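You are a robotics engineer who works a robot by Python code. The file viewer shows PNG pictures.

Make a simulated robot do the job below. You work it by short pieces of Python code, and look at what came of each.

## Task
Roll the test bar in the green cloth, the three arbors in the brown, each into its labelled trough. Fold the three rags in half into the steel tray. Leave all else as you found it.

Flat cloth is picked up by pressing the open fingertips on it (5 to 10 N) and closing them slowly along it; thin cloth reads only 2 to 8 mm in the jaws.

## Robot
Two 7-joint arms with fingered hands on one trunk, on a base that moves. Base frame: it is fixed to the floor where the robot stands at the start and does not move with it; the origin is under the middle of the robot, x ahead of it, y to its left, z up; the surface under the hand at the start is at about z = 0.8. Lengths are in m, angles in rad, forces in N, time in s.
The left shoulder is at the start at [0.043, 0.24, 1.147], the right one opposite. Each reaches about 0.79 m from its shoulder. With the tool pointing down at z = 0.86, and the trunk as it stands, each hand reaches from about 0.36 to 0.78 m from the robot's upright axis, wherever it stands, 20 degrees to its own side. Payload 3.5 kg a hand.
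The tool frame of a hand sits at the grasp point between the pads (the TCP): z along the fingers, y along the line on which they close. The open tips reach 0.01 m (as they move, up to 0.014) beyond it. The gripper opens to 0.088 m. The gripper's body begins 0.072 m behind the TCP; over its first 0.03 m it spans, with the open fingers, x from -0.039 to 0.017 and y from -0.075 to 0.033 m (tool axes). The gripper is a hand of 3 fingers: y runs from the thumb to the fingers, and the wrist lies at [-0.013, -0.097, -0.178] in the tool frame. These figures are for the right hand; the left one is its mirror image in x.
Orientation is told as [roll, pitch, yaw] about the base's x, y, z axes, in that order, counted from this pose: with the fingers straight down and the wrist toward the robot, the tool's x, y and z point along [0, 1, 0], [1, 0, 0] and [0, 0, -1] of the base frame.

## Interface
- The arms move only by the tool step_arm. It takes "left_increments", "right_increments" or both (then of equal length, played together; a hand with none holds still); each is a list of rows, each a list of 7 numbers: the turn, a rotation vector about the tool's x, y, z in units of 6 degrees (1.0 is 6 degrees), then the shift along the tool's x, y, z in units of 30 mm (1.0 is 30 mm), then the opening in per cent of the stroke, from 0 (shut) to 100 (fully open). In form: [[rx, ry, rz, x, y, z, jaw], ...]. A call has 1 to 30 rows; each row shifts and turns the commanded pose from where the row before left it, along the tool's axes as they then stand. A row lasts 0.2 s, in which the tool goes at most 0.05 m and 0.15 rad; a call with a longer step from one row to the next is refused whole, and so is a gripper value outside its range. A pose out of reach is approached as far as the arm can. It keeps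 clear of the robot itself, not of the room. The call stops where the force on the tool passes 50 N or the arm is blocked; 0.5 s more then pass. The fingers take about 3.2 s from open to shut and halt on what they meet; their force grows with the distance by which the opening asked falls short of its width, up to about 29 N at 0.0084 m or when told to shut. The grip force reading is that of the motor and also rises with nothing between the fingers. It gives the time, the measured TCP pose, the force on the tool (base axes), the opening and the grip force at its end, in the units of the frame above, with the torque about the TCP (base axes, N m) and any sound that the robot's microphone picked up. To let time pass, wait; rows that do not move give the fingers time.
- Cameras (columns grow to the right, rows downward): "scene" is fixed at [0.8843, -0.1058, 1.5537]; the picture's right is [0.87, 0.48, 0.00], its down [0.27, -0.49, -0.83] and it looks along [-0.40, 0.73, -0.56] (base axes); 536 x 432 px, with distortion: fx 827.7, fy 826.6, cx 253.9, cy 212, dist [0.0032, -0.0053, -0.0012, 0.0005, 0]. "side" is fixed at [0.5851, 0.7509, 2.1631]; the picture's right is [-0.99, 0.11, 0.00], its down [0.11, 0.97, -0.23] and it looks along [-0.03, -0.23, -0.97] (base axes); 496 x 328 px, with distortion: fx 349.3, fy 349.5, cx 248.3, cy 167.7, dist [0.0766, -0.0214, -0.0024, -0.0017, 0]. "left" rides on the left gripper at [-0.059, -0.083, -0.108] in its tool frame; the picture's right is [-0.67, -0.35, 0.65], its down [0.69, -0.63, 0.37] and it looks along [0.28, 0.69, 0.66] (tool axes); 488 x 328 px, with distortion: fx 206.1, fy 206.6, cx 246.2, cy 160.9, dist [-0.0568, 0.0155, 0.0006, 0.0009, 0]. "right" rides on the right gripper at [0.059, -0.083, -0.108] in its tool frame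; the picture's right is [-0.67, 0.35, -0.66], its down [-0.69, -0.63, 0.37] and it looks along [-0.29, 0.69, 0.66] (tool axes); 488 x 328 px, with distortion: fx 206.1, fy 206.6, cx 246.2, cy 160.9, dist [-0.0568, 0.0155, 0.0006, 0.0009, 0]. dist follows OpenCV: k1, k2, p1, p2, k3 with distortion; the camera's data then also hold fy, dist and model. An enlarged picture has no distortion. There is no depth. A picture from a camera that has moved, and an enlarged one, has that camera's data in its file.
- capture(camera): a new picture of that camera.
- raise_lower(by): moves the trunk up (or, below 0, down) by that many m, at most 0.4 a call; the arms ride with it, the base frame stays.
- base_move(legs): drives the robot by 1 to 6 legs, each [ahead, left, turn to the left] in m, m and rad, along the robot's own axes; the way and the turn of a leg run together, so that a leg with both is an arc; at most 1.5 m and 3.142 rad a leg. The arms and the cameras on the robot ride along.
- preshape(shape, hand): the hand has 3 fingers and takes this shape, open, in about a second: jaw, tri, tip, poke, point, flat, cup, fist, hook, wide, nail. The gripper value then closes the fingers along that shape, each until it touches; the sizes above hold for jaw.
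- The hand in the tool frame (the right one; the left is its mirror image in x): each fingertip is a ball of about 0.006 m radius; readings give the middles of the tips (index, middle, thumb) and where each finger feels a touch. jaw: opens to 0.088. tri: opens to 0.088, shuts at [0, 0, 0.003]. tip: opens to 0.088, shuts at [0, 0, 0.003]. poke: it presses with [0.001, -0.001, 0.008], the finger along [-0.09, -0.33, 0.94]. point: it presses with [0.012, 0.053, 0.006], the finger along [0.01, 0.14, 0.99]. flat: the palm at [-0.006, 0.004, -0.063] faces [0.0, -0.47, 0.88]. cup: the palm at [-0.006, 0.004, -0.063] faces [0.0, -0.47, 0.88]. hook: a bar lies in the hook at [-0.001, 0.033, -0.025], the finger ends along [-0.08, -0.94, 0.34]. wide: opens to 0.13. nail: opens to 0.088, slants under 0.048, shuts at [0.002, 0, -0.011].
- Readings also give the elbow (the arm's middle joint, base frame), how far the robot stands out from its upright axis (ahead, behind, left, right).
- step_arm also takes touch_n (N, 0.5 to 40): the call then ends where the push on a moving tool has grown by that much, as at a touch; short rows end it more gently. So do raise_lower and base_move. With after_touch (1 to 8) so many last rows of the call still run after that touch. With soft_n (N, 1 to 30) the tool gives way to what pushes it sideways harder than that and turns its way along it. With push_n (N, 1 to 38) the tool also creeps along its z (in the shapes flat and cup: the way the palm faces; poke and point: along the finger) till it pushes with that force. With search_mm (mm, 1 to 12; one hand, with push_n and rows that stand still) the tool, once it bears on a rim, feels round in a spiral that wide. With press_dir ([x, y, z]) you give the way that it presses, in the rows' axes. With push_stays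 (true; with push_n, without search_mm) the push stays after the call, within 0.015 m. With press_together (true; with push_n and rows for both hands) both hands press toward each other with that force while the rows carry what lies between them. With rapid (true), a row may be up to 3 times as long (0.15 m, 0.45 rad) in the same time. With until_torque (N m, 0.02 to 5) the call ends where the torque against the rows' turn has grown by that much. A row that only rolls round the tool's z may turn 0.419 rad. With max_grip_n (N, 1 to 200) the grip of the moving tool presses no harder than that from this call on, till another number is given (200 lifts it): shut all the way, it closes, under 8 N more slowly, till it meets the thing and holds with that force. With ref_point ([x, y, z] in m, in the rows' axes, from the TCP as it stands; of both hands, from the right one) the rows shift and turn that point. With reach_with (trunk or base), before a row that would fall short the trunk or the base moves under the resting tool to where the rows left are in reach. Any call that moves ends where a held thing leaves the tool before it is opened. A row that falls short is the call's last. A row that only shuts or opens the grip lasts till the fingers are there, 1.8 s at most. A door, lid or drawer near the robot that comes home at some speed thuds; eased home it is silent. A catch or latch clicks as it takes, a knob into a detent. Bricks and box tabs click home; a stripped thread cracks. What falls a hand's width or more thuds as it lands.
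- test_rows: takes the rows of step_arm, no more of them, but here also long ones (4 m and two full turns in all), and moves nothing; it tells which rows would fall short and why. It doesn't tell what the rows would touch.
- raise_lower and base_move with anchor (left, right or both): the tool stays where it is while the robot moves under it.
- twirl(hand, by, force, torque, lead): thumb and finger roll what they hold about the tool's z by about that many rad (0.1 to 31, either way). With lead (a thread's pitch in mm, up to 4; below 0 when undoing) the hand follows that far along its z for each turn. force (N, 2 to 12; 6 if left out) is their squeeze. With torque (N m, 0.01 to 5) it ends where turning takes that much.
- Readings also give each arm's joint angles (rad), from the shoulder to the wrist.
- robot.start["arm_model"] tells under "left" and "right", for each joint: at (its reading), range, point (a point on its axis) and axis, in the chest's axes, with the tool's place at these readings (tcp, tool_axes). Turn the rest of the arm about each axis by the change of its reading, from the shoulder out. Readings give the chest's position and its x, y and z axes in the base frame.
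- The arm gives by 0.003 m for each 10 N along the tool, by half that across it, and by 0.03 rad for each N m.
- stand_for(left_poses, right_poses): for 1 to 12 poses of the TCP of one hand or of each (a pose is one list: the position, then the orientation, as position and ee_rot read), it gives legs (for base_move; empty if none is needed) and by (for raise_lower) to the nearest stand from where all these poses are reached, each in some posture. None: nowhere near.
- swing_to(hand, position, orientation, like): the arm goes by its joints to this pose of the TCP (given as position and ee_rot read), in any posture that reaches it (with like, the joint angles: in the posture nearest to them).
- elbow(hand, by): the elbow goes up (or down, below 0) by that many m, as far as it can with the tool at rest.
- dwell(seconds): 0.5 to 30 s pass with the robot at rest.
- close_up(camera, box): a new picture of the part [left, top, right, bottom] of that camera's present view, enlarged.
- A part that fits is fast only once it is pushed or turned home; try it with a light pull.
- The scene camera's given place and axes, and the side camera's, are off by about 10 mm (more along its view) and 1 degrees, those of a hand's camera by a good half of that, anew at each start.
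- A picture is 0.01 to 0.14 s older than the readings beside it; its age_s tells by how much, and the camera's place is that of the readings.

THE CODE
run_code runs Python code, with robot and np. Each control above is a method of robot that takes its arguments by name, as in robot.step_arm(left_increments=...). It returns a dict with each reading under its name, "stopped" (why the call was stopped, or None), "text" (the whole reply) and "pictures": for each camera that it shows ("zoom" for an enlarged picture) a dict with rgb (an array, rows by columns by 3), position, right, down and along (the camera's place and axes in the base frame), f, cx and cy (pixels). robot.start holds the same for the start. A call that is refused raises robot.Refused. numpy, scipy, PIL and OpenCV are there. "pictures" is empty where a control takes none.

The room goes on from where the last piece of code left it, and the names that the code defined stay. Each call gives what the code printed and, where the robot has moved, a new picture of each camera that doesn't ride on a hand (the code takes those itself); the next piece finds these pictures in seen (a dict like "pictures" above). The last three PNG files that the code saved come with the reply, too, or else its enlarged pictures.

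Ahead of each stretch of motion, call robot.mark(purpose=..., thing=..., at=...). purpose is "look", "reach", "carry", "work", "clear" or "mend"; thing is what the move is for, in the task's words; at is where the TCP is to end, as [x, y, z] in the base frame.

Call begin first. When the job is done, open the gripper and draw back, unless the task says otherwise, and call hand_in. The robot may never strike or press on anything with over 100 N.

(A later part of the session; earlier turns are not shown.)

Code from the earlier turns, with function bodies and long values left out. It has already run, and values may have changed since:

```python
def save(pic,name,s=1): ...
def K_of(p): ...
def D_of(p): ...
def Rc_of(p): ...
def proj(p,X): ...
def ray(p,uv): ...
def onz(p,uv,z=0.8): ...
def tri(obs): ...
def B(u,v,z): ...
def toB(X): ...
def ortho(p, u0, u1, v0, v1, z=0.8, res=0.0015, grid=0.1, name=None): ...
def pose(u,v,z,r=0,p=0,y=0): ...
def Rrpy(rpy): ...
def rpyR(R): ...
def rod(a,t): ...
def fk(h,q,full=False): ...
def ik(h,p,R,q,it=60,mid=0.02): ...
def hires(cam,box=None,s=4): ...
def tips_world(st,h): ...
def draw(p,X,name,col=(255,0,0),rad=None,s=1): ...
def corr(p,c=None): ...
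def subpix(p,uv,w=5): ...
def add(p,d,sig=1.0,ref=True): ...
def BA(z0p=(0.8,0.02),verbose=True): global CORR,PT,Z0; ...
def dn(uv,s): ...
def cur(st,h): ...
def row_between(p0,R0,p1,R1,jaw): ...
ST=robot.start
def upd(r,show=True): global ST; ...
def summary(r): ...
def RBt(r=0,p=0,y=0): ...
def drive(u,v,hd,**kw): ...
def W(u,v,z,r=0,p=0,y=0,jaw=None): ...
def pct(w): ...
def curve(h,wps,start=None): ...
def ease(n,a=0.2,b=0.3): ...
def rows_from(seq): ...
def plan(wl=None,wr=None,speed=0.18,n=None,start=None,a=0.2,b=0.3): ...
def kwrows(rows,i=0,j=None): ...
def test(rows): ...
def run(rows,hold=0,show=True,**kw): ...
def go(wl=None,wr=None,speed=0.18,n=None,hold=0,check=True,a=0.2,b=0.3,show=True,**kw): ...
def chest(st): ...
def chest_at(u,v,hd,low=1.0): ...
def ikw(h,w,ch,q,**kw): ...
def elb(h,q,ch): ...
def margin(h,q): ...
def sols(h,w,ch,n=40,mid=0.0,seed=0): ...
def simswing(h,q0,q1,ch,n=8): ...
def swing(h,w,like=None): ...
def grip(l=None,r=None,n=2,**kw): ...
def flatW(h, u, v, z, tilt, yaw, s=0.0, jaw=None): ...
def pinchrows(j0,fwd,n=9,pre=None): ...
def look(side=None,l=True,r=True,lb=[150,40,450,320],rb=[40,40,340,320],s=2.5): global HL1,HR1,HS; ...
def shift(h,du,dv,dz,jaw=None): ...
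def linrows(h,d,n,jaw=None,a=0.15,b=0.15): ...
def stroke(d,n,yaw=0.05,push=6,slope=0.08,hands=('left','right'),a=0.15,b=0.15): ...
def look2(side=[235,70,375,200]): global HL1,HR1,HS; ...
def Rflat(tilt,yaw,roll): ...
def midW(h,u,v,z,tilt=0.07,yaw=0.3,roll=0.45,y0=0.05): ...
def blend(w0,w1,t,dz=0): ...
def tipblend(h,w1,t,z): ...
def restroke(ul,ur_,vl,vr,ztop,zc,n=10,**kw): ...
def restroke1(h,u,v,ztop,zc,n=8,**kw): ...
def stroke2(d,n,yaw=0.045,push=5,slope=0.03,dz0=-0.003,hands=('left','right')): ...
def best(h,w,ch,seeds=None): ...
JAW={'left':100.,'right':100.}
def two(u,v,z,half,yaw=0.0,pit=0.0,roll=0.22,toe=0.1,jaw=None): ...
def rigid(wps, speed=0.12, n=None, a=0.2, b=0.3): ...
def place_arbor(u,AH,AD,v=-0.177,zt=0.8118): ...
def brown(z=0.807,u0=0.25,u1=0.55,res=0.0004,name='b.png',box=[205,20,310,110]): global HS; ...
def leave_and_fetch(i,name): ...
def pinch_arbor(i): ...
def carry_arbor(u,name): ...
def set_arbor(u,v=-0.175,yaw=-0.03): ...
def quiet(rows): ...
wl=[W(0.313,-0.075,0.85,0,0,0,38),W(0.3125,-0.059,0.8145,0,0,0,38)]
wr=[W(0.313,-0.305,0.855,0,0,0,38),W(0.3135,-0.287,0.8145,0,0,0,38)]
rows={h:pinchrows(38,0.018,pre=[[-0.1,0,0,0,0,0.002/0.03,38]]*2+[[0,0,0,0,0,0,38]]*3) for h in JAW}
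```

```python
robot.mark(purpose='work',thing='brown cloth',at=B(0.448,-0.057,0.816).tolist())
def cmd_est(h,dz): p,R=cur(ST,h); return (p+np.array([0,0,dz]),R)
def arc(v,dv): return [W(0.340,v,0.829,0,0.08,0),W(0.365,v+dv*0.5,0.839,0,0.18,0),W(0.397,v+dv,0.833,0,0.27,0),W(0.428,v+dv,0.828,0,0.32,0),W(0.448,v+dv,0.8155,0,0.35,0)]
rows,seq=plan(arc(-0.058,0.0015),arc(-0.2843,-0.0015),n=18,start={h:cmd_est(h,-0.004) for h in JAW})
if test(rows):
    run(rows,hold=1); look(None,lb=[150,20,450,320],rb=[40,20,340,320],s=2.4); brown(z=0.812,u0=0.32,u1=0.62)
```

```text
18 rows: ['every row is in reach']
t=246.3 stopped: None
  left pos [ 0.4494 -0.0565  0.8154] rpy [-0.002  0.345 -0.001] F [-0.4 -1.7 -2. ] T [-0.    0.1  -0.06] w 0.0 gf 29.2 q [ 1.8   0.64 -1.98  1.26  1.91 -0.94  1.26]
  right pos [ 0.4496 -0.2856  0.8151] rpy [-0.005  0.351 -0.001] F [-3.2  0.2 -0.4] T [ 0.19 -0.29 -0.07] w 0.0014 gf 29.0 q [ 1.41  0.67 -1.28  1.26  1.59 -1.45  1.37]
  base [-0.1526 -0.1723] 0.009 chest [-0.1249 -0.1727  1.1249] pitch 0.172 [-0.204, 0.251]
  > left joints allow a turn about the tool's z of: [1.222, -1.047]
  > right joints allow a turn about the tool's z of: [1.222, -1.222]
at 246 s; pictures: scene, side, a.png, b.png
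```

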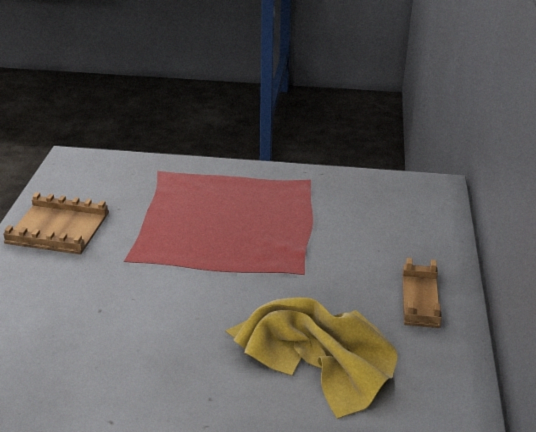

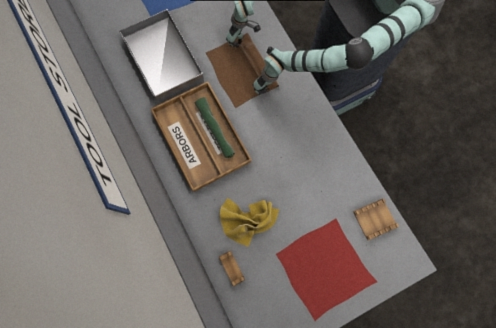

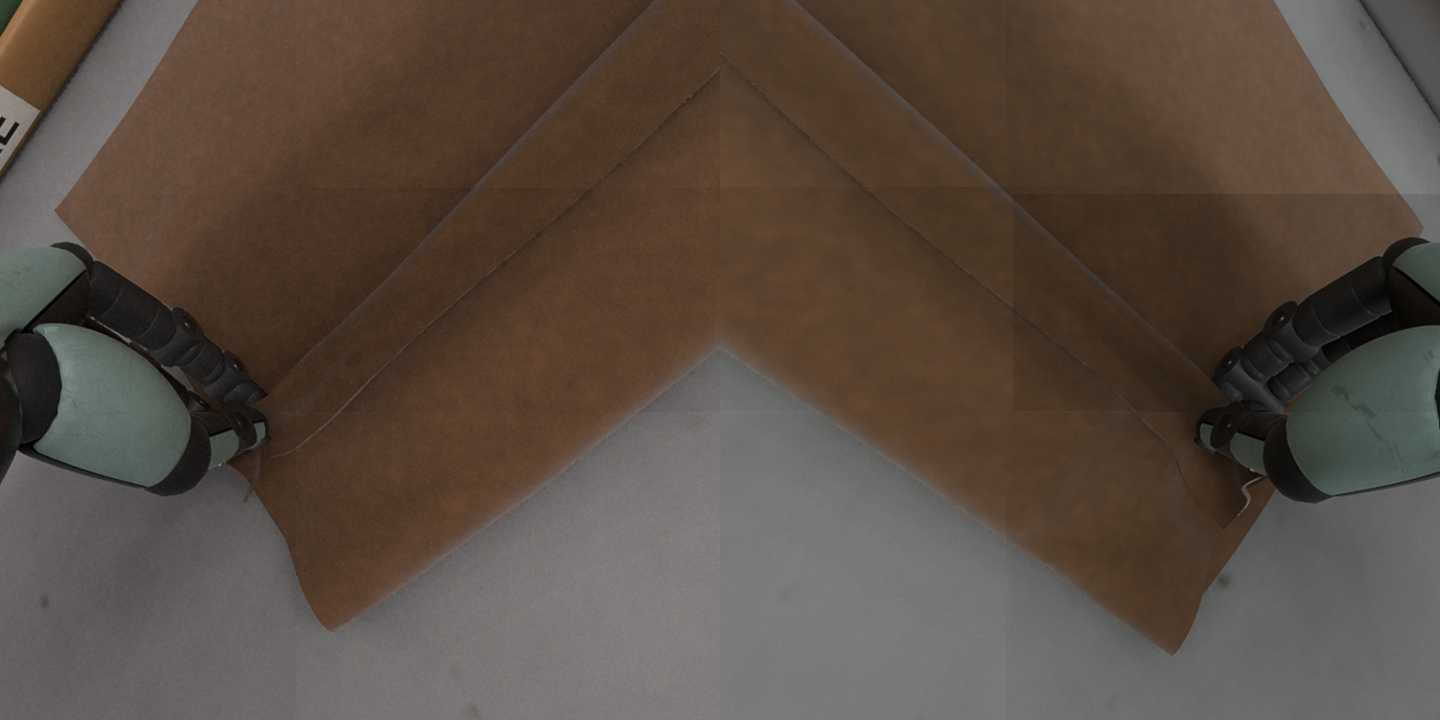

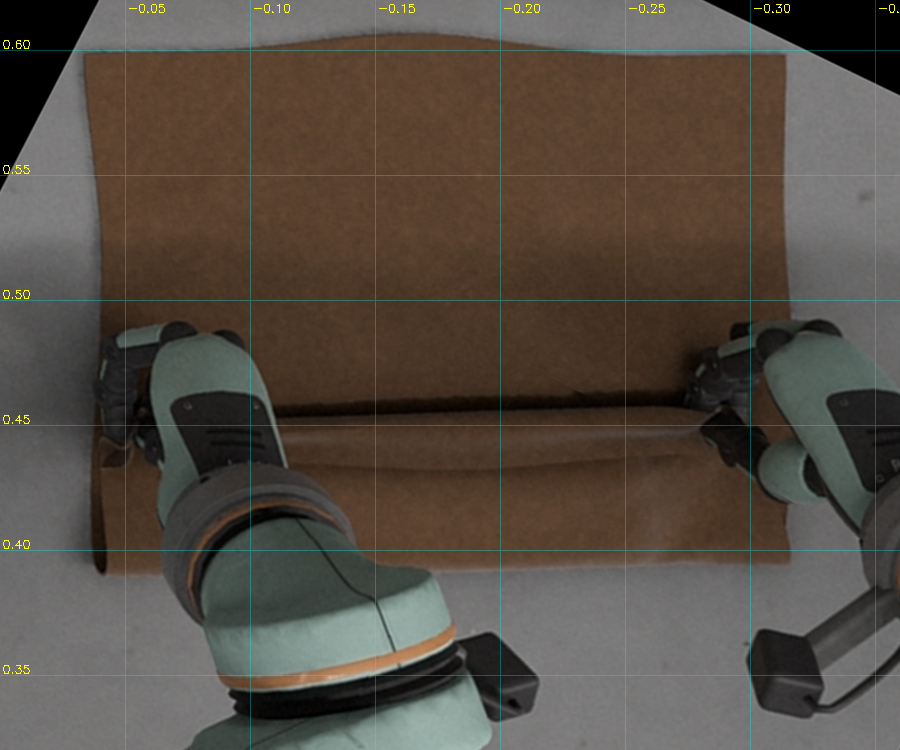

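```python
robot.mark(purpose='clear',thing='brown cloth',at=B(0.38,-0.07,0.865).tolist())
KW=dict(tilt=0.09,yaw=0.2,roll=0.95,y0=0.01)
def mid(h,v):
    w=midW(h,0.432,v,0.88,**KW); p,R=cur(ST,h); return blend((p,R,0),w,0.7)[1]
wl=[W(0.452,-0.055,0.828,0,0.33,0,30),W(0.445,-0.052,0.86,0,0.2,-0.03,36),(B(0.385,-0.075,0.865),mid('left',-0.141),36)]
wr=[W(0.452,-0.287,0.828,0,0.33,0,30),W(0.445,-0.29,0.86,0,0.2,0.03,36),(B(0.385,-0.287,0.865),mid('right',-0.221),36)]
rows,seq=plan(wl,wr,speed=0.16)
for h in rows:
    for r in rows[h]: r[6]=max(r[6],28)
    up=linrows(h,(0,0,0.004),3,0,0,0)
    for r,j in zip(up,(8,16,24)): r[6]=j
    rows[h]=up+rows[h]
if test(rows):
    run(rows,show=False)
    upd(robot.preshape(shape='flat',hand='left'),False); upd(robot.preshape(shape='flat',hand='right')); JAW={'left':100.,'right':100.}
    HL1=hires('left',[100,0,488,328],2); HR1=hires('right',[0,0,388,328],2); save({'rgb':np.concatenate([HL1['rgb'],HR1['rgb']],1)},'a.png'); brown(z=0.812,u0=0.32,u1=0.62)
    wl=[midW('left',0.432,-0.141,0.83,**KW),midW('left',0.63,-0.141,0.815,**KW)]; wr=[midW('right',0.432,-0.221,0.83,**KW),midW('right',0.63,-0.221,0.815,**KW)]
    test(plan(wl,wr)[0])
```

```text
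15 rows: ['every row is in reach']
t=251.6 stopped: None
  left pos [ 0.3852 -0.0742  0.8695] rpy [-0.661 -0.049  0.091] F [ 1.3  1.9 -0.1] T [-0.17  0.2  -0.38] w 0.0 gf 0.1 q [ 1.47  1.13 -1.67  2.01  0.46 -0.68  2.5 ]
  right pos [ 0.3843 -0.2873  0.8701] rpy [ 0.665 -0.049 -0.074] F [-2.5 -1.4 -2.8] T [ 0.57 -0.38 -0.18] w 0.0806 gf 0.0 q [ 0.92  1.08 -0.97  2.01  0.83 -0.84  1.87]
  base [-0.1526 -0.1723] 0.009 chest [-0.1261 -0.1727  1.1254] pitch 0.171 [-0.204, 0.251]
14 rows: ['every row is in reach']
at 252 s; pictures: scene, side, a.png, b.png
```

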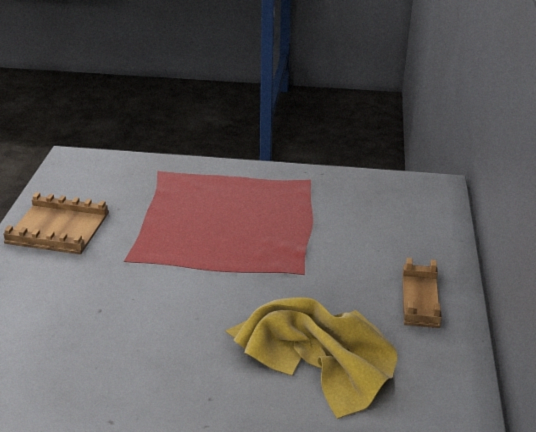

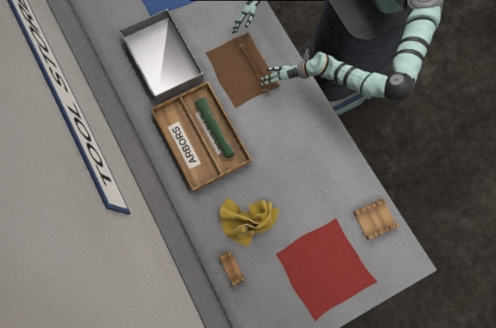

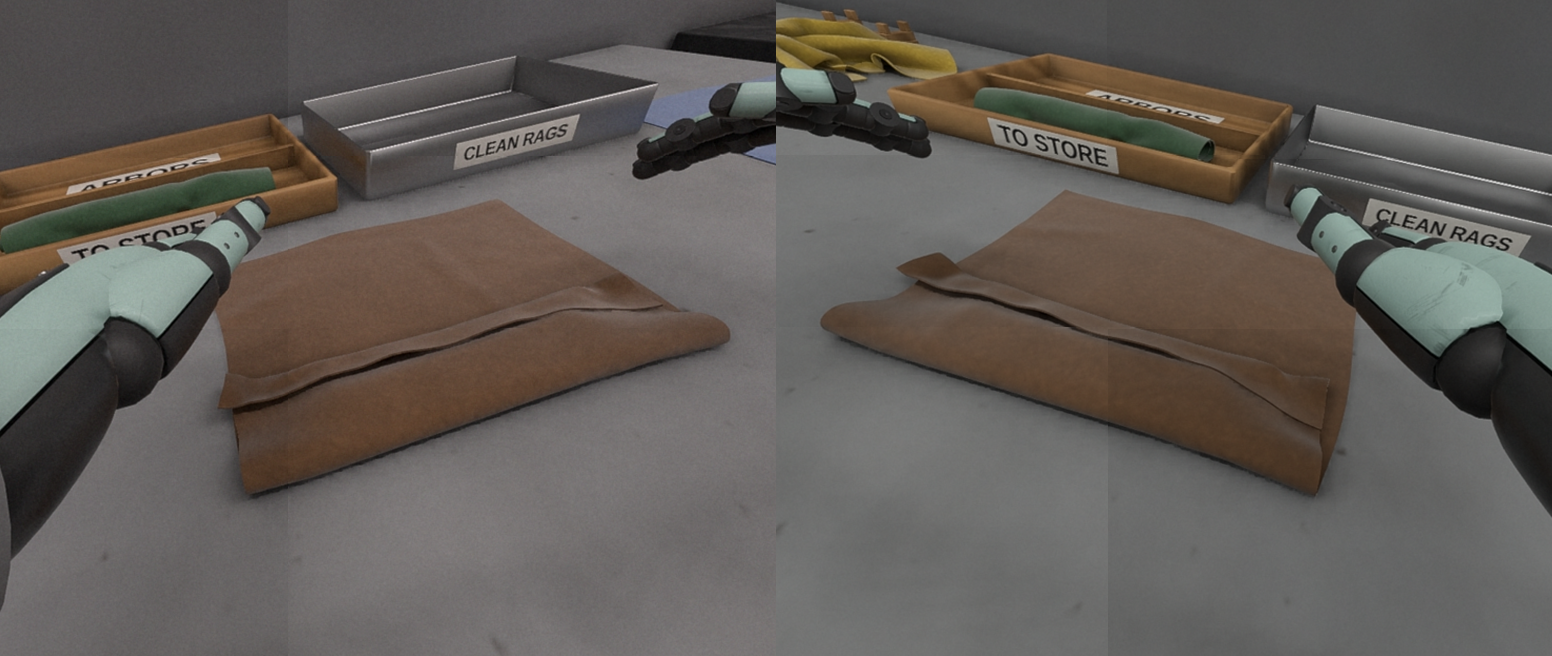

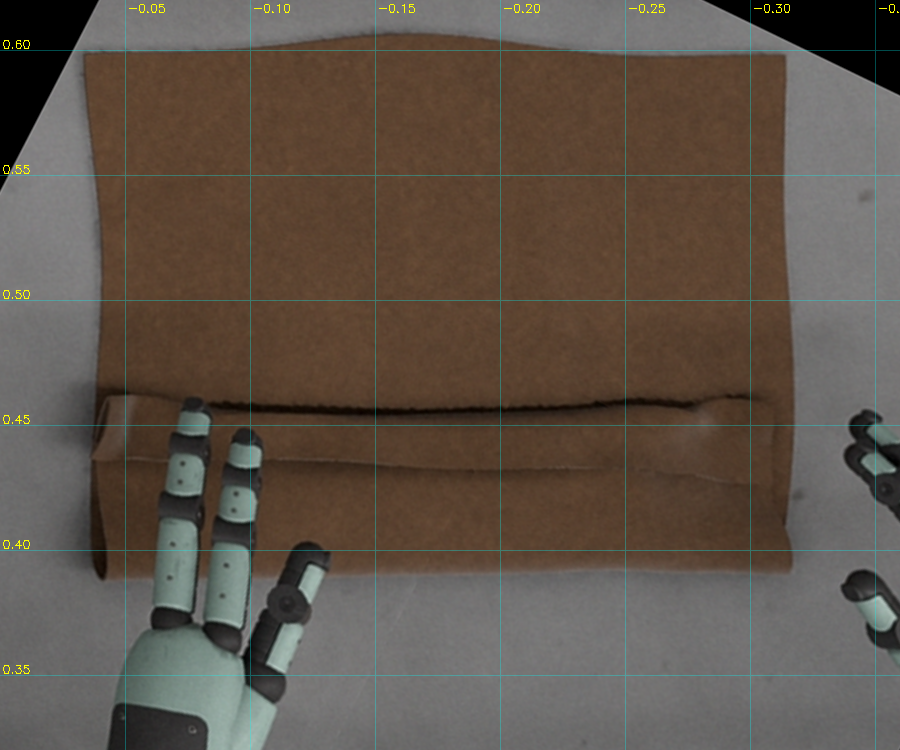

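```python
wl=[midW('left',0.404,-0.137,0.845,**KW),midW('left',0.404,-0.141,0.8235,**KW)]; wr=[midW('right',0.405,-0.225,0.845,**KW),midW('right',0.405,-0.221,0.8235,**KW)]
robot.mark(purpose='reach',thing='three arbors in the brown cloth',at=wl[-1][0].tolist())
go(wl,wr,speed=0.14,hold=1)
def rep():
    for h in JAW: print(h,toB(tips_world(ST,h)).round(4).tolist(),ST[h+'_fingertips'][1],ST.get(h+'_touch'))
rep()
def look3(u0=0.32,u1=0.66):
    global HL1,HR1
    HL1=hires('left',[100,0,488,328],2); HR1=hires('right',[0,0,388,328],2); save({'rgb':np.concatenate([HL1['rgb'],HR1['rgb']],1)},'a.png'); brown(z=0.812,u0=u0,u1=u1,box=[195,10,310,115])
look3()
```

```text
10 rows: ['every row is in reach']
t=254.8 stopped: None
  left pos [ 0.3226 -0.1783  0.8045] rpy [-0.974 -0.192  0.214] F [ 2.1  2.2 -0.3] T [-0.07  0.23 -0.47] w 0.0806 gf 0.1 q [ 0.68  0.68 -1.13  1.96 -0.18 -0.89  2.55]
  right pos [ 0.3239 -0.1857  0.8049] rpy [ 0.97  -0.195 -0.193] F [-5.1 -5.2  0.9] T [ 0.19 -0.26  0.03] w 0.0 gf 0.1 q [ 0.46  0.62 -0.86  1.98 -0.05 -0.73  2.13]
  base [-0.1526 -0.1723] 0.009 chest [-0.127  -0.1727  1.1251] pitch 0.17 [-0.204, 0.251]
  > left joints allow a turn about the tool's z of: [0.524, -1.396]
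  > right joints allow a turn about the tool's z of: [1.571, -5.061]
left [[0.3942, -0.151, 0.8396], [0.4037, -0.1425, 0.8226], [0.356, -0.1577, 0.8627]] [0.009, 0.0887, -0.0153] None
right [[0.3957, -0.2111, 0.8401], [0.4061, -0.2219, 0.8231], [0.3583, -0.2068, 0.8639]] [-0.0105, 0.0895, -0.0168] None
at 255 s; pictures: scene, side, a.png, b.png
```

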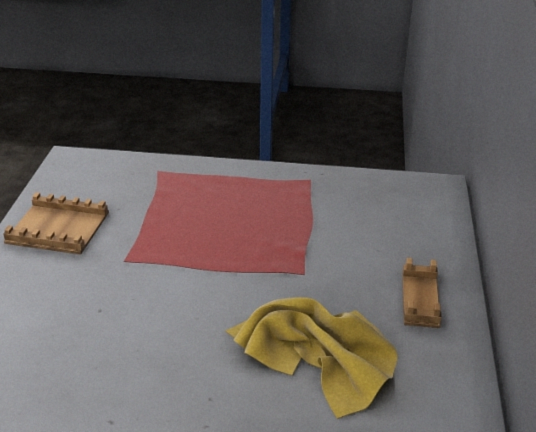

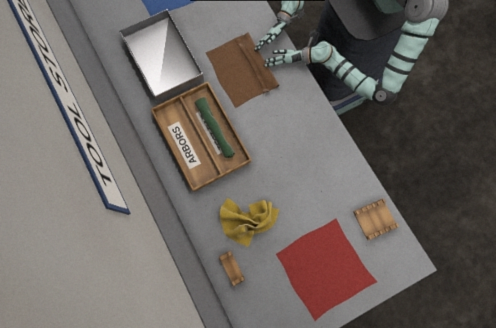

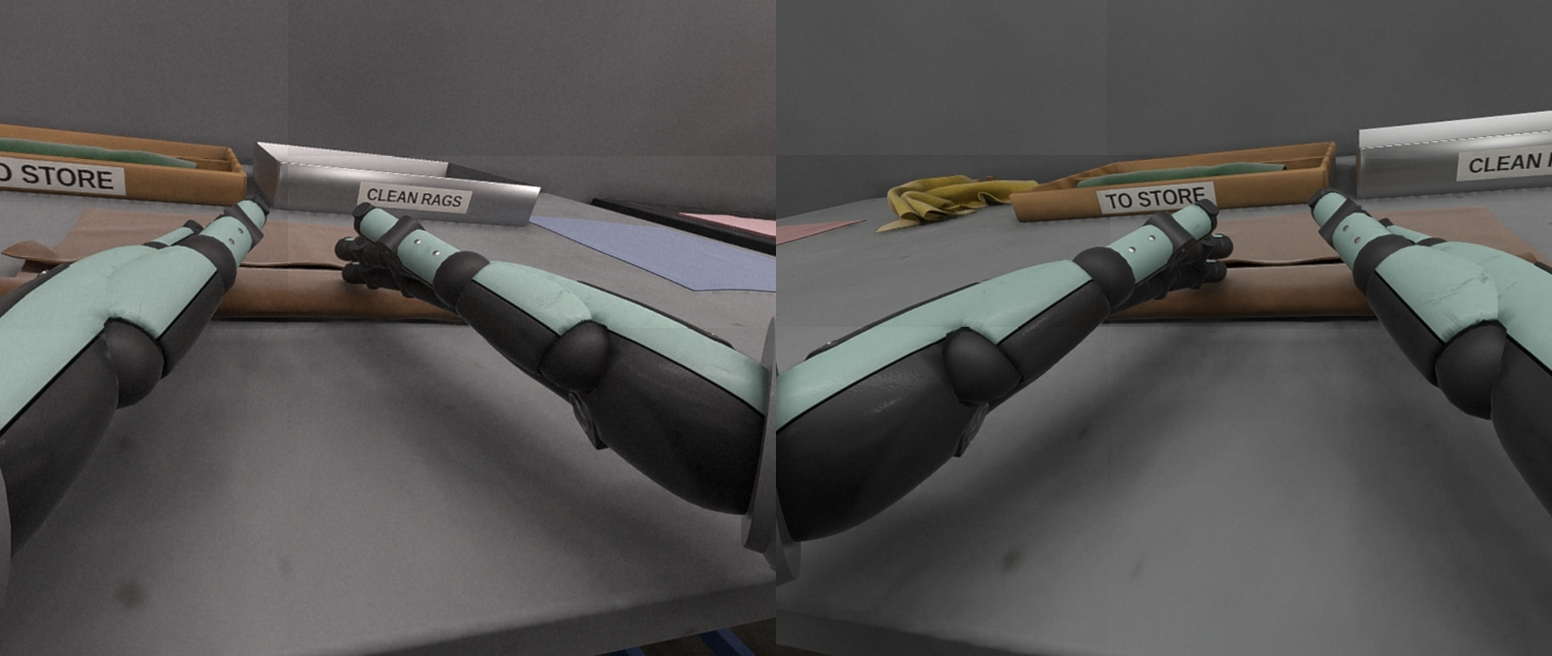

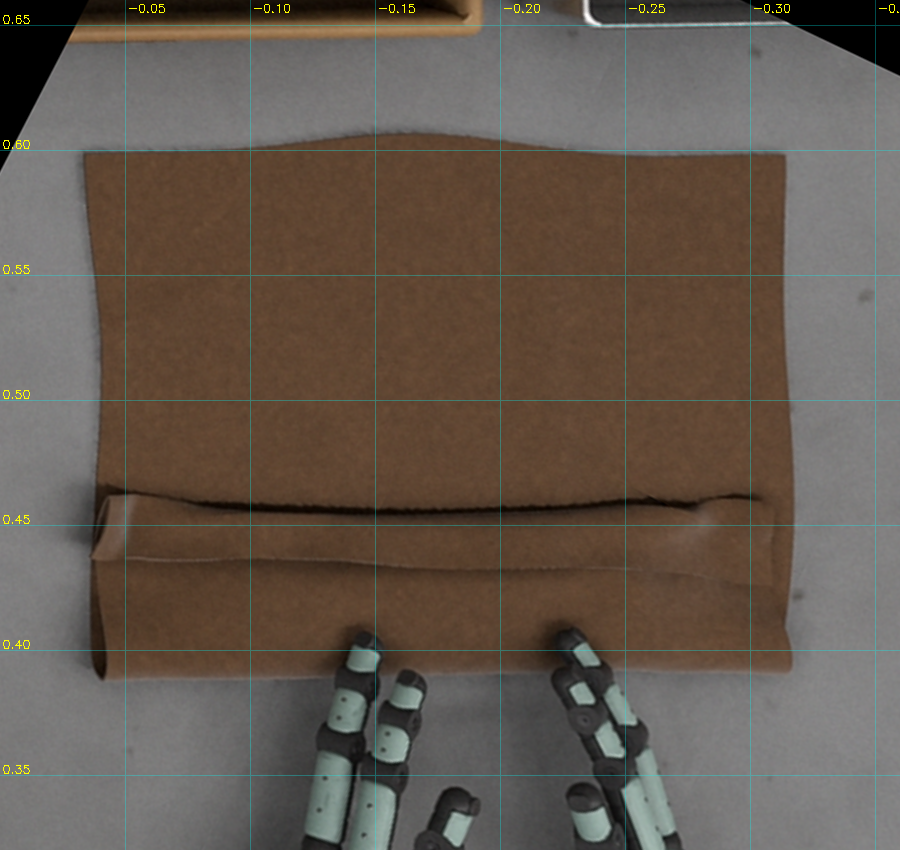

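```python
robot.mark(purpose='work',thing='three arbors in the brown cloth',at=(np.array(ST['left_position'])+B(0.028,0,-0.005)).tolist())
run({h:linrows(h,(0,0,-0.0055),2,100,0,0)+[[0,0,0,0,0,0,100]] for h in JAW}); rep()
run({h:linrows(h,(0.028,0,0),6,100) for h in JAW}); rep()
look3()
```

```text
t=255.9 stopped: None
  left pos [ 0.3225 -0.1786  0.7992] rpy [-0.972 -0.195  0.214] F [2.  1.8 0.6] T [ 0.01  0.13 -0.47] w 0.0 gf 0.0 q [ 0.67  0.68 -1.13  1.95 -0.2  -0.88  2.56]
  right pos [ 0.3239 -0.1859  0.8001] rpy [ 0.97  -0.197 -0.193] F [-4.9 -4.3 -0.2] T [ 0.39 -0.46 -0.03] w 0.0 gf 0.0 q [ 0.45  0.62 -0.86  1.96 -0.07 -0.71  2.13]
  base [-0.1526 -0.1723] 0.009 chest [-0.1271 -0.1727  1.1252] pitch 0.17 [-0.204, 0.251]
  > left joints allow a turn about the tool's z of: [0.524, -1.571]
  > right joints allow a turn about the tool's z of: [1.571, -5.061]
left [[0.3947, -0.1529, 0.8335], [0.4039, -0.1415, 0.8194], [0.3557, -0.1581, 0.8575]] [0.0083, 0.0897, -0.0172] None
right [[0.3956, -0.2113, 0.8354], [0.4074, -0.2218, 0.82], [0.3582, -0.207, 0.8592]] [-0.0091, 0.091, -0.0171] None
t=257.6 stopped: None
  left pos [ 0.3511 -0.1784  0.7994] rpy [-0.972 -0.199  0.214] F [1.1 1.2 0.8] T [-0.04 -0.02 -0.57] w 0.0 gf 0.1 q [ 0.72  0.66 -1.11  1.86 -0.18 -0.81  2.53]
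  right pos [ 0.3519 -0.1855  0.8003] rpy [ 0.977 -0.199 -0.193] F [-5.3 -1.9  1.9] T [ 0.08 -0.45 -0.24] w 0.0 gf 0.1 q [ 0.52  0.6  -0.85  1.87 -0.04 -0.65  2.11]
  base [-0.1526 -0.1723] 0.009 chest [-0.1271 -0.1728  1.1251] pitch 0.17 [-0.204, 0.251]
  > left joints allow a turn about the tool's z of: [0.524, -1.571]
  > right joints allow a turn about the tool's z of: [1.571, -5.061]
left [[0.4232, -0.1528, 0.834], [0.4316, -0.14, 0.8189], [0.3841, -0.158, 0.8579]] [0.0099, 0.089, -0.018] None
right [[0.4235, -0.211, 0.8357], [0.4333, -0.22, 0.8184], [0.386, -0.207, 0.8594]] [-0.0097, 0.0884, -0.0155] None
at 258 s; pictures: scene, side, a.png, b.png
```

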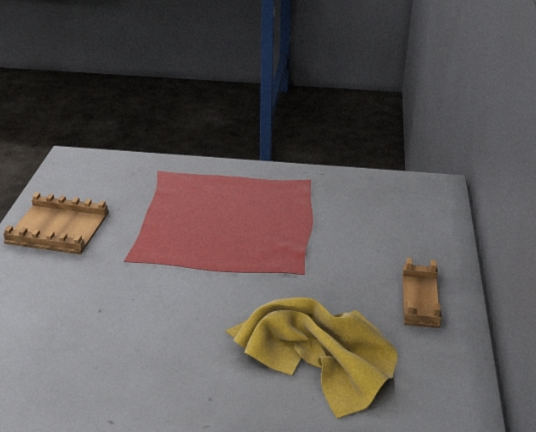

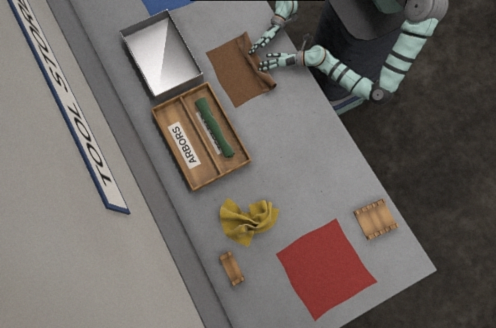

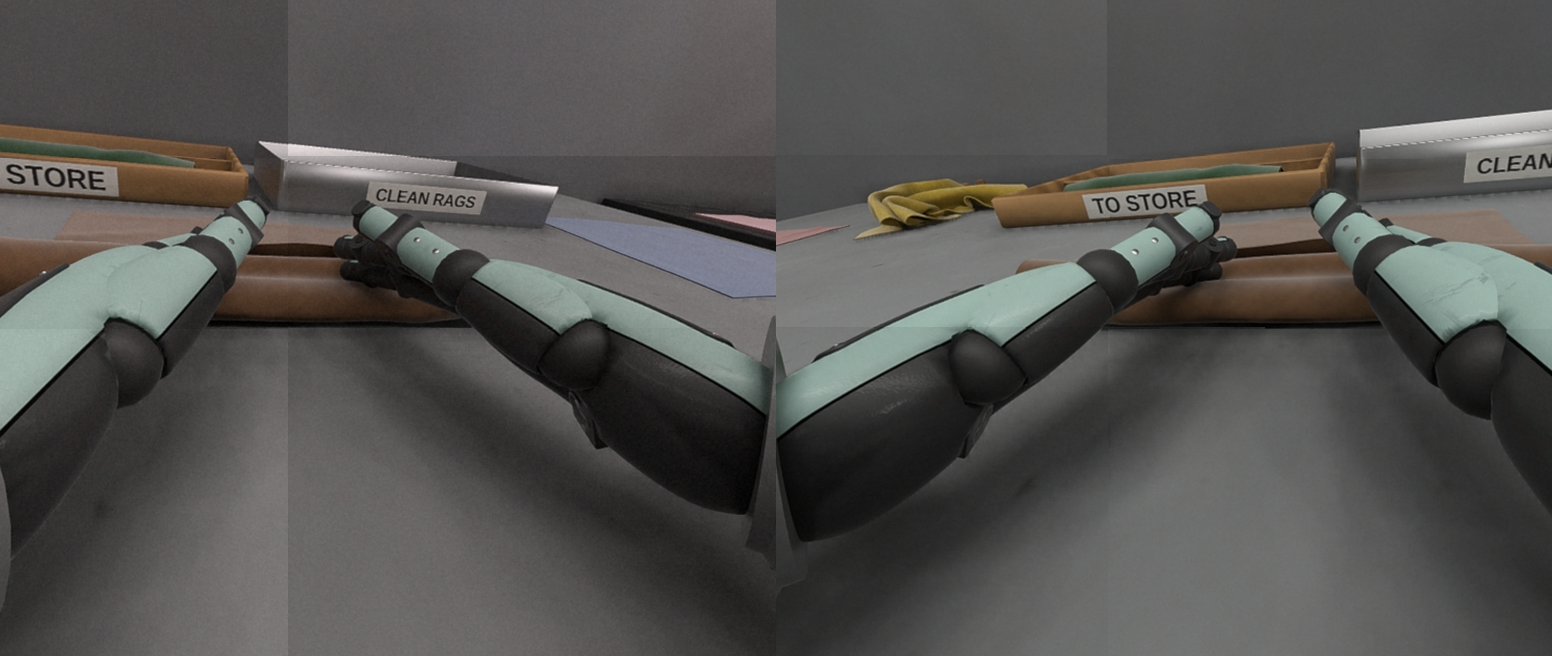

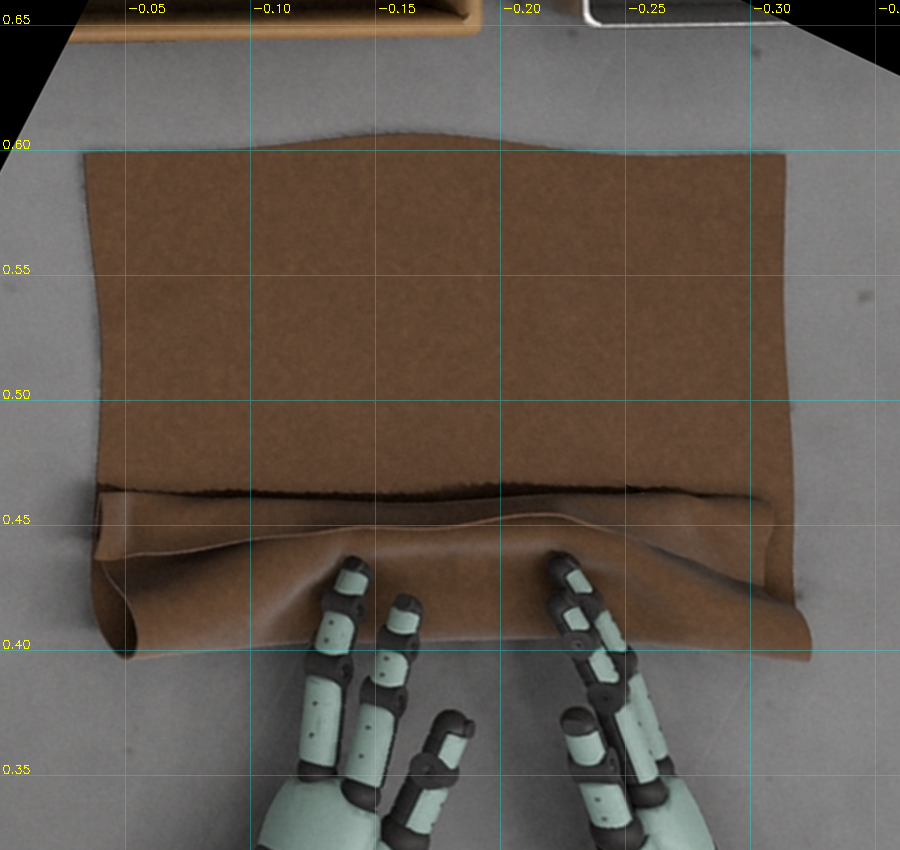

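```python
run({h:linrows(h,(0.04,0,-0.002),8,100) for h in JAW}); rep()
look3()
```

```text
t=259.9 stopped: None
  left pos [ 0.391  -0.1783  0.7984] rpy [-0.972 -0.206  0.212] F [1.8 1.8 2.9] T [ 0.11 -0.13 -0.5 ] w 0.0 gf 0.0 q [ 0.8   0.64 -1.11  1.71 -0.18 -0.7   2.53]
  right pos [ 0.3914 -0.1854  0.7987] rpy [ 0.974 -0.204 -0.193] F [-5.4 -4.2  2.9] T [-0.01 -0.74 -0.06] w 0.0 gf 0.2 q [ 0.62  0.59 -0.86  1.73 -0.02 -0.57  2.12]
  base [-0.1526 -0.1723] 0.009 chest [-0.1278 -0.1728  1.1262] pitch 0.168 [-0.204, 0.251]
  > left joints allow a turn about the tool's z of: [0.349, -1.745]
  > right joints allow a turn about the tool's z of: [1.745, -5.236]
left [[0.4628, -0.1528, 0.8335], [0.4716, -0.1432, 0.818], [0.4236, -0.158, 0.8571]] [0.0085, 0.0884, -0.0152] None
right [[0.4629, -0.2109, 0.8345], [0.4727, -0.2199, 0.8173], [0.4252, -0.2067, 0.858]] [-0.0097, 0.0884, -0.0155] None
at 260 s; pictures: scene, side, a.png, b.png
```

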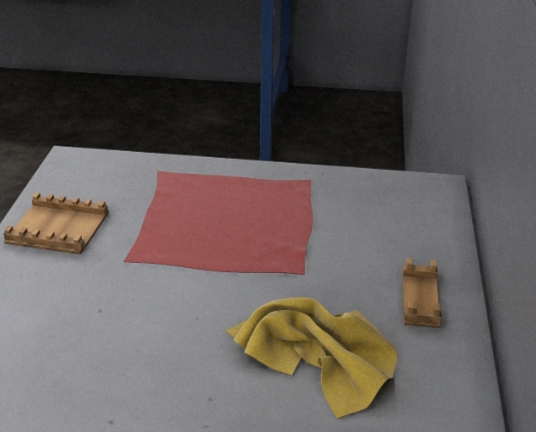

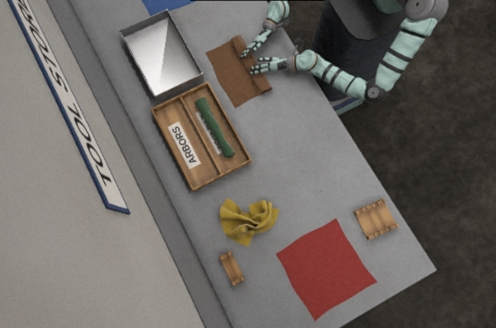

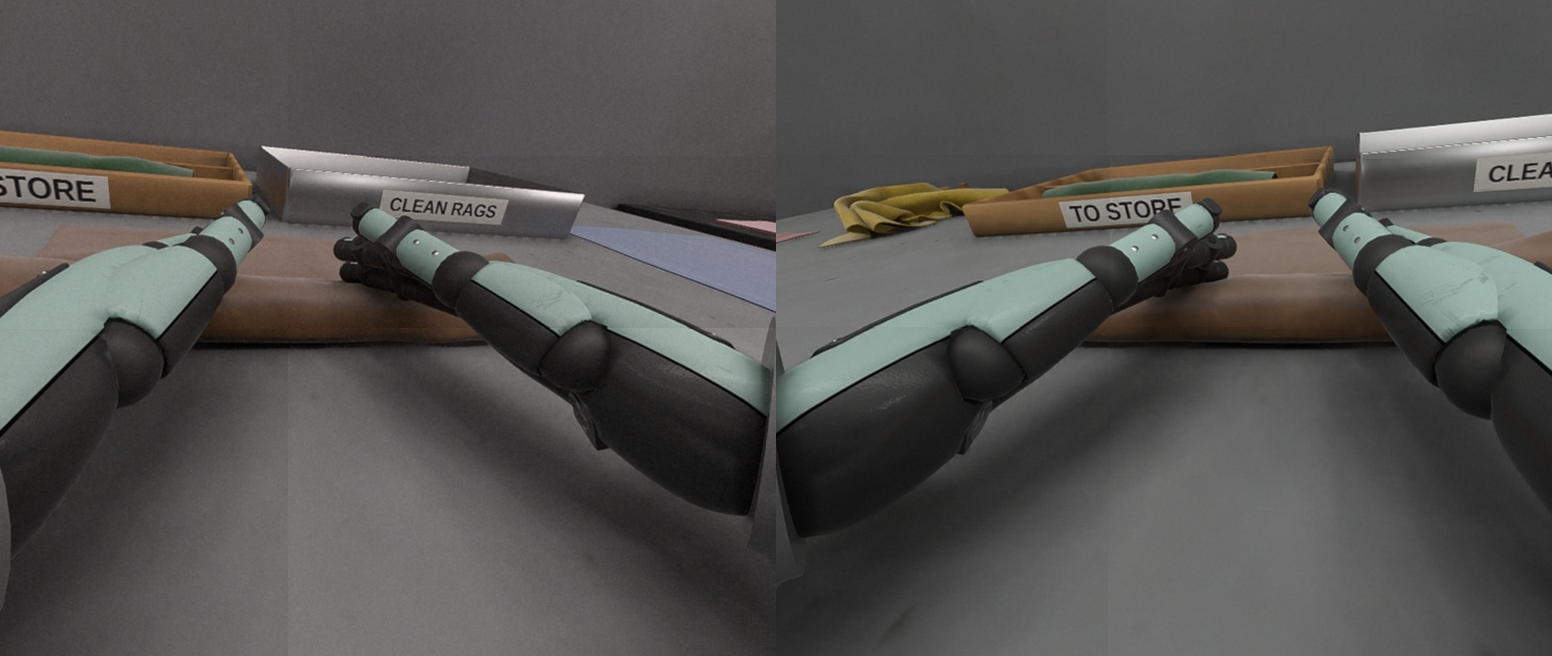

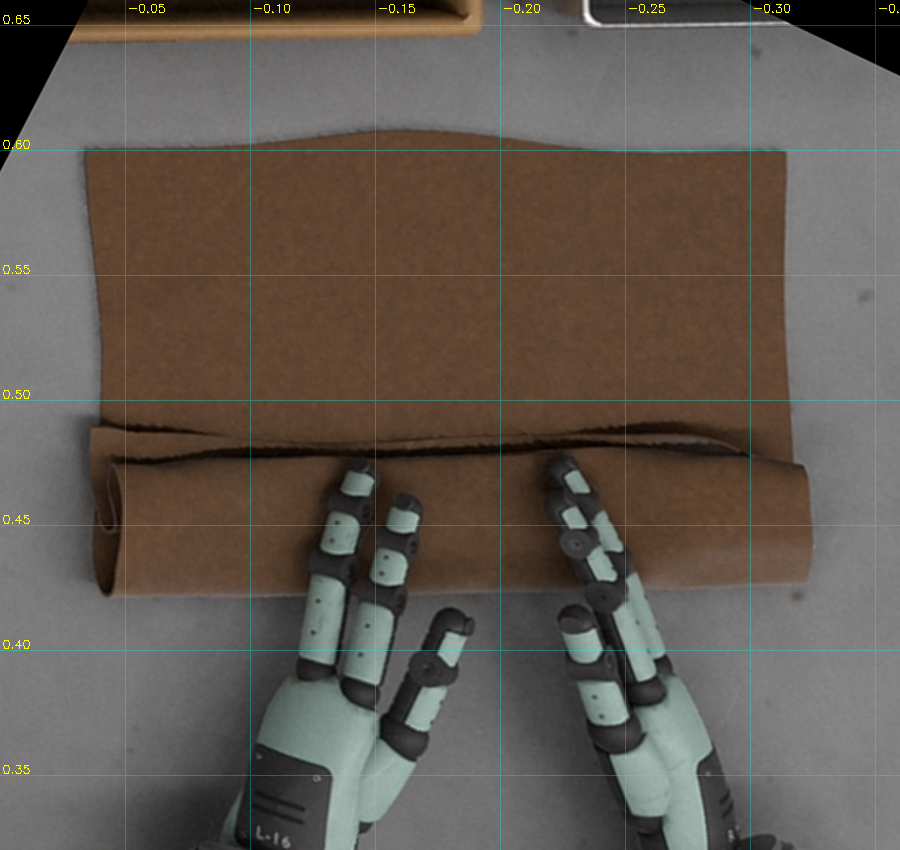

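```python
robot.mark(purpose='work',thing='three arbors in the brown cloth',at=(np.array(ST['left_position'])+B(0.08,0,-0.006)).tolist())
run({h:linrows(h,(0.08,0,-0.006),13,100) for h in JAW}); rep()
look3()
```

```text
t=263.3 stopped: None
  left pos [ 0.4704 -0.1781  0.7916] rpy [-0.967 -0.199  0.214] F [0.2 2.1 3. ] T [ 0.23 -0.02 -0.36] w 0.0 gf 0.1 q [ 0.96  0.55 -1.13  1.36 -0.2  -0.47  2.55]
  right pos [ 0.4716 -0.1857  0.7927] rpy [ 0.972 -0.201 -0.193] F [-3.7 -3.6  2.5] T [ 0.04 -0.63 -0.22] w 0.0 gf 0.1 q [ 0.82  0.52 -0.9   1.38  0.05 -0.37  2.05]
  base [-0.1526 -0.1723] 0.009 chest [-0.1276 -0.1729  1.1258] pitch 0.169 [-0.204, 0.251]
  > left joints allow a turn about the tool's z of: [1.396, -1.571]
  > right joints allow a turn about the tool's z of: [1.745, -1.396]
left [[0.5425, -0.1525, 0.8262], [0.5523, -0.1413, 0.8106], [0.5035, -0.1579, 0.8501]] [0.0095, 0.0898, -0.016] None
right [[0.5431, -0.2111, 0.8283], [0.5533, -0.22, 0.8118], [0.5056, -0.2069, 0.8519]] [-0.009, 0.0889, -0.0156] None
at 264 s; pictures: scene, side, a.png, b.png
```

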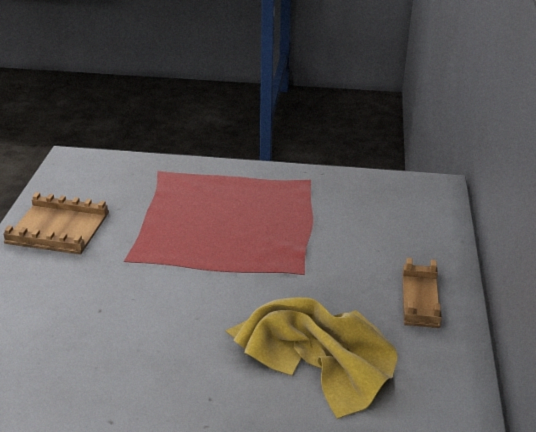

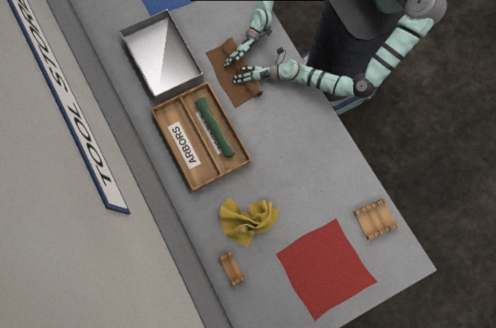

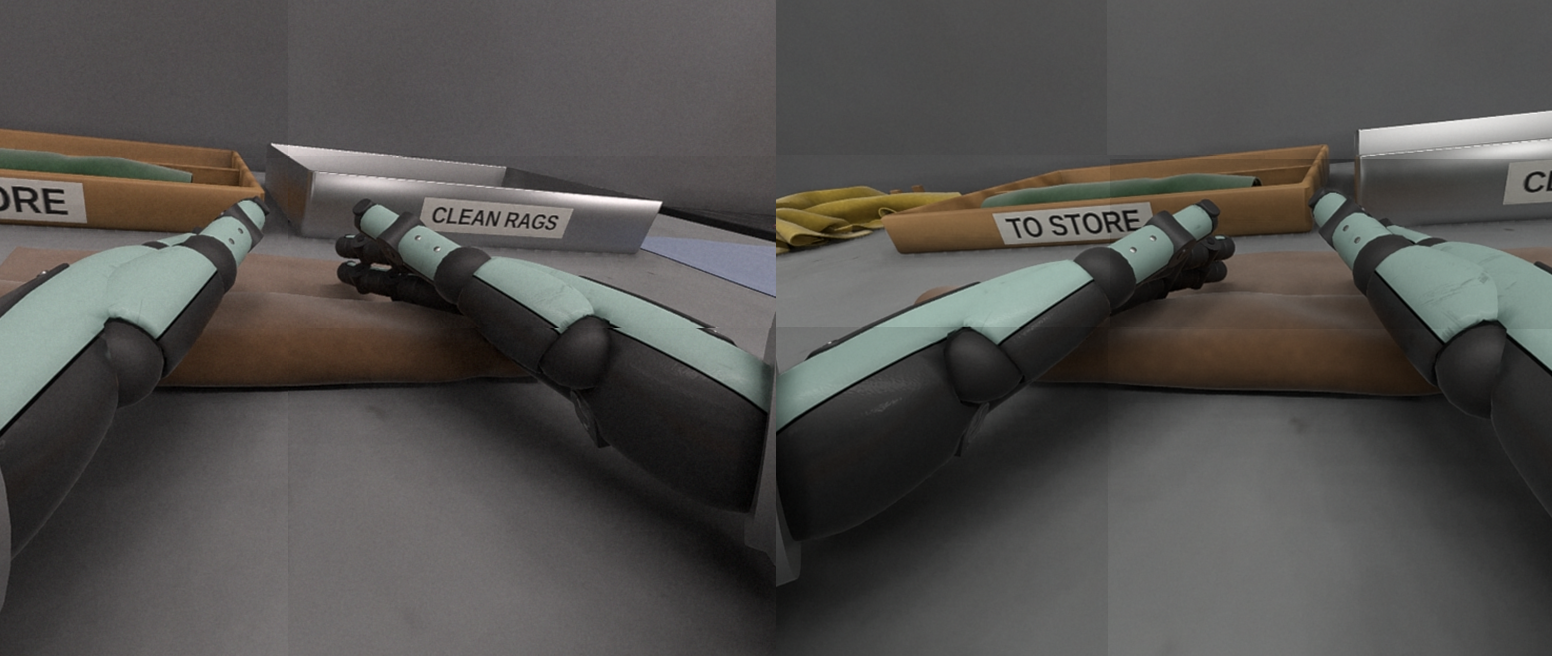

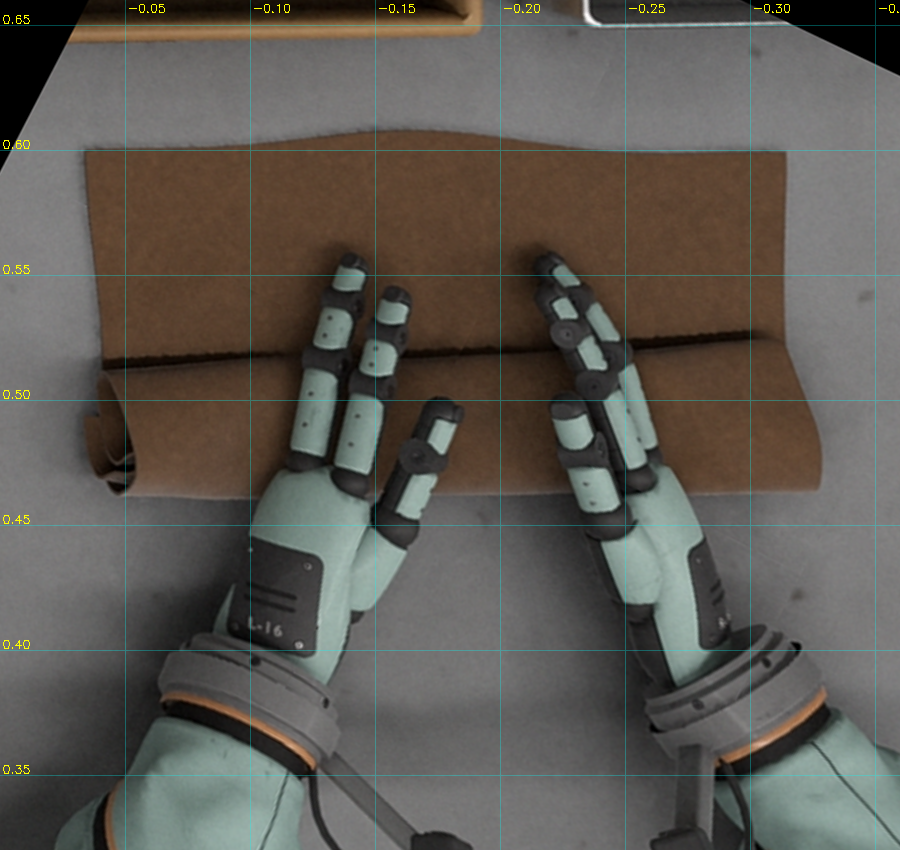

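```python
run({h:linrows(h,(0.042,0,0.001),7,100) for h in JAW}); rep()
brown(z=0.812,u0=0.32,u1=0.66,box=[195,10,310,115],name='c.png')
```

```text
t=266.1 stopped: None
  left pos [ 0.5133 -0.178   0.7923] rpy [-0.967 -0.197  0.214] F [0.8 1.8 0.8] T [-0.01  0.03 -0.43] w 0.0 gf 0.1 q [ 1.04  0.48 -1.12  1.14 -0.22 -0.32  2.52]
  right pos [ 0.5137 -0.1857  0.7925] rpy [ 0.976 -0.195 -0.193] F [-3.8 -2.3 -0.2] T [ 0.13 -0.39 -0.21] w 0.0 gf 0.2 q [ 0.94  0.48 -0.94  1.16  0.09 -0.24  2.02]
  base [-0.1526 -0.1723] 0.009 chest [-0.1262 -0.1728  1.1257] pitch 0.17 [-0.204, 0.251]
  > left joints allow a turn about the tool's z of: [0.873, -1.92]
  > right joints allow a turn about the tool's z of: [1.92, -0.873]
left [[0.5854, -0.1524, 0.8268], [0.5952, -0.1412, 0.8111], [0.5464, -0.1578, 0.8508]] [0.0095, 0.0898, -0.016] None
right [[0.5855, -0.2112, 0.8276], [0.5954, -0.2208, 0.8119], [0.548, -0.2072, 0.8514]] [-0.0087, 0.089, -0.0168] None
at 267 s; pictures: scene, side, c.png
```

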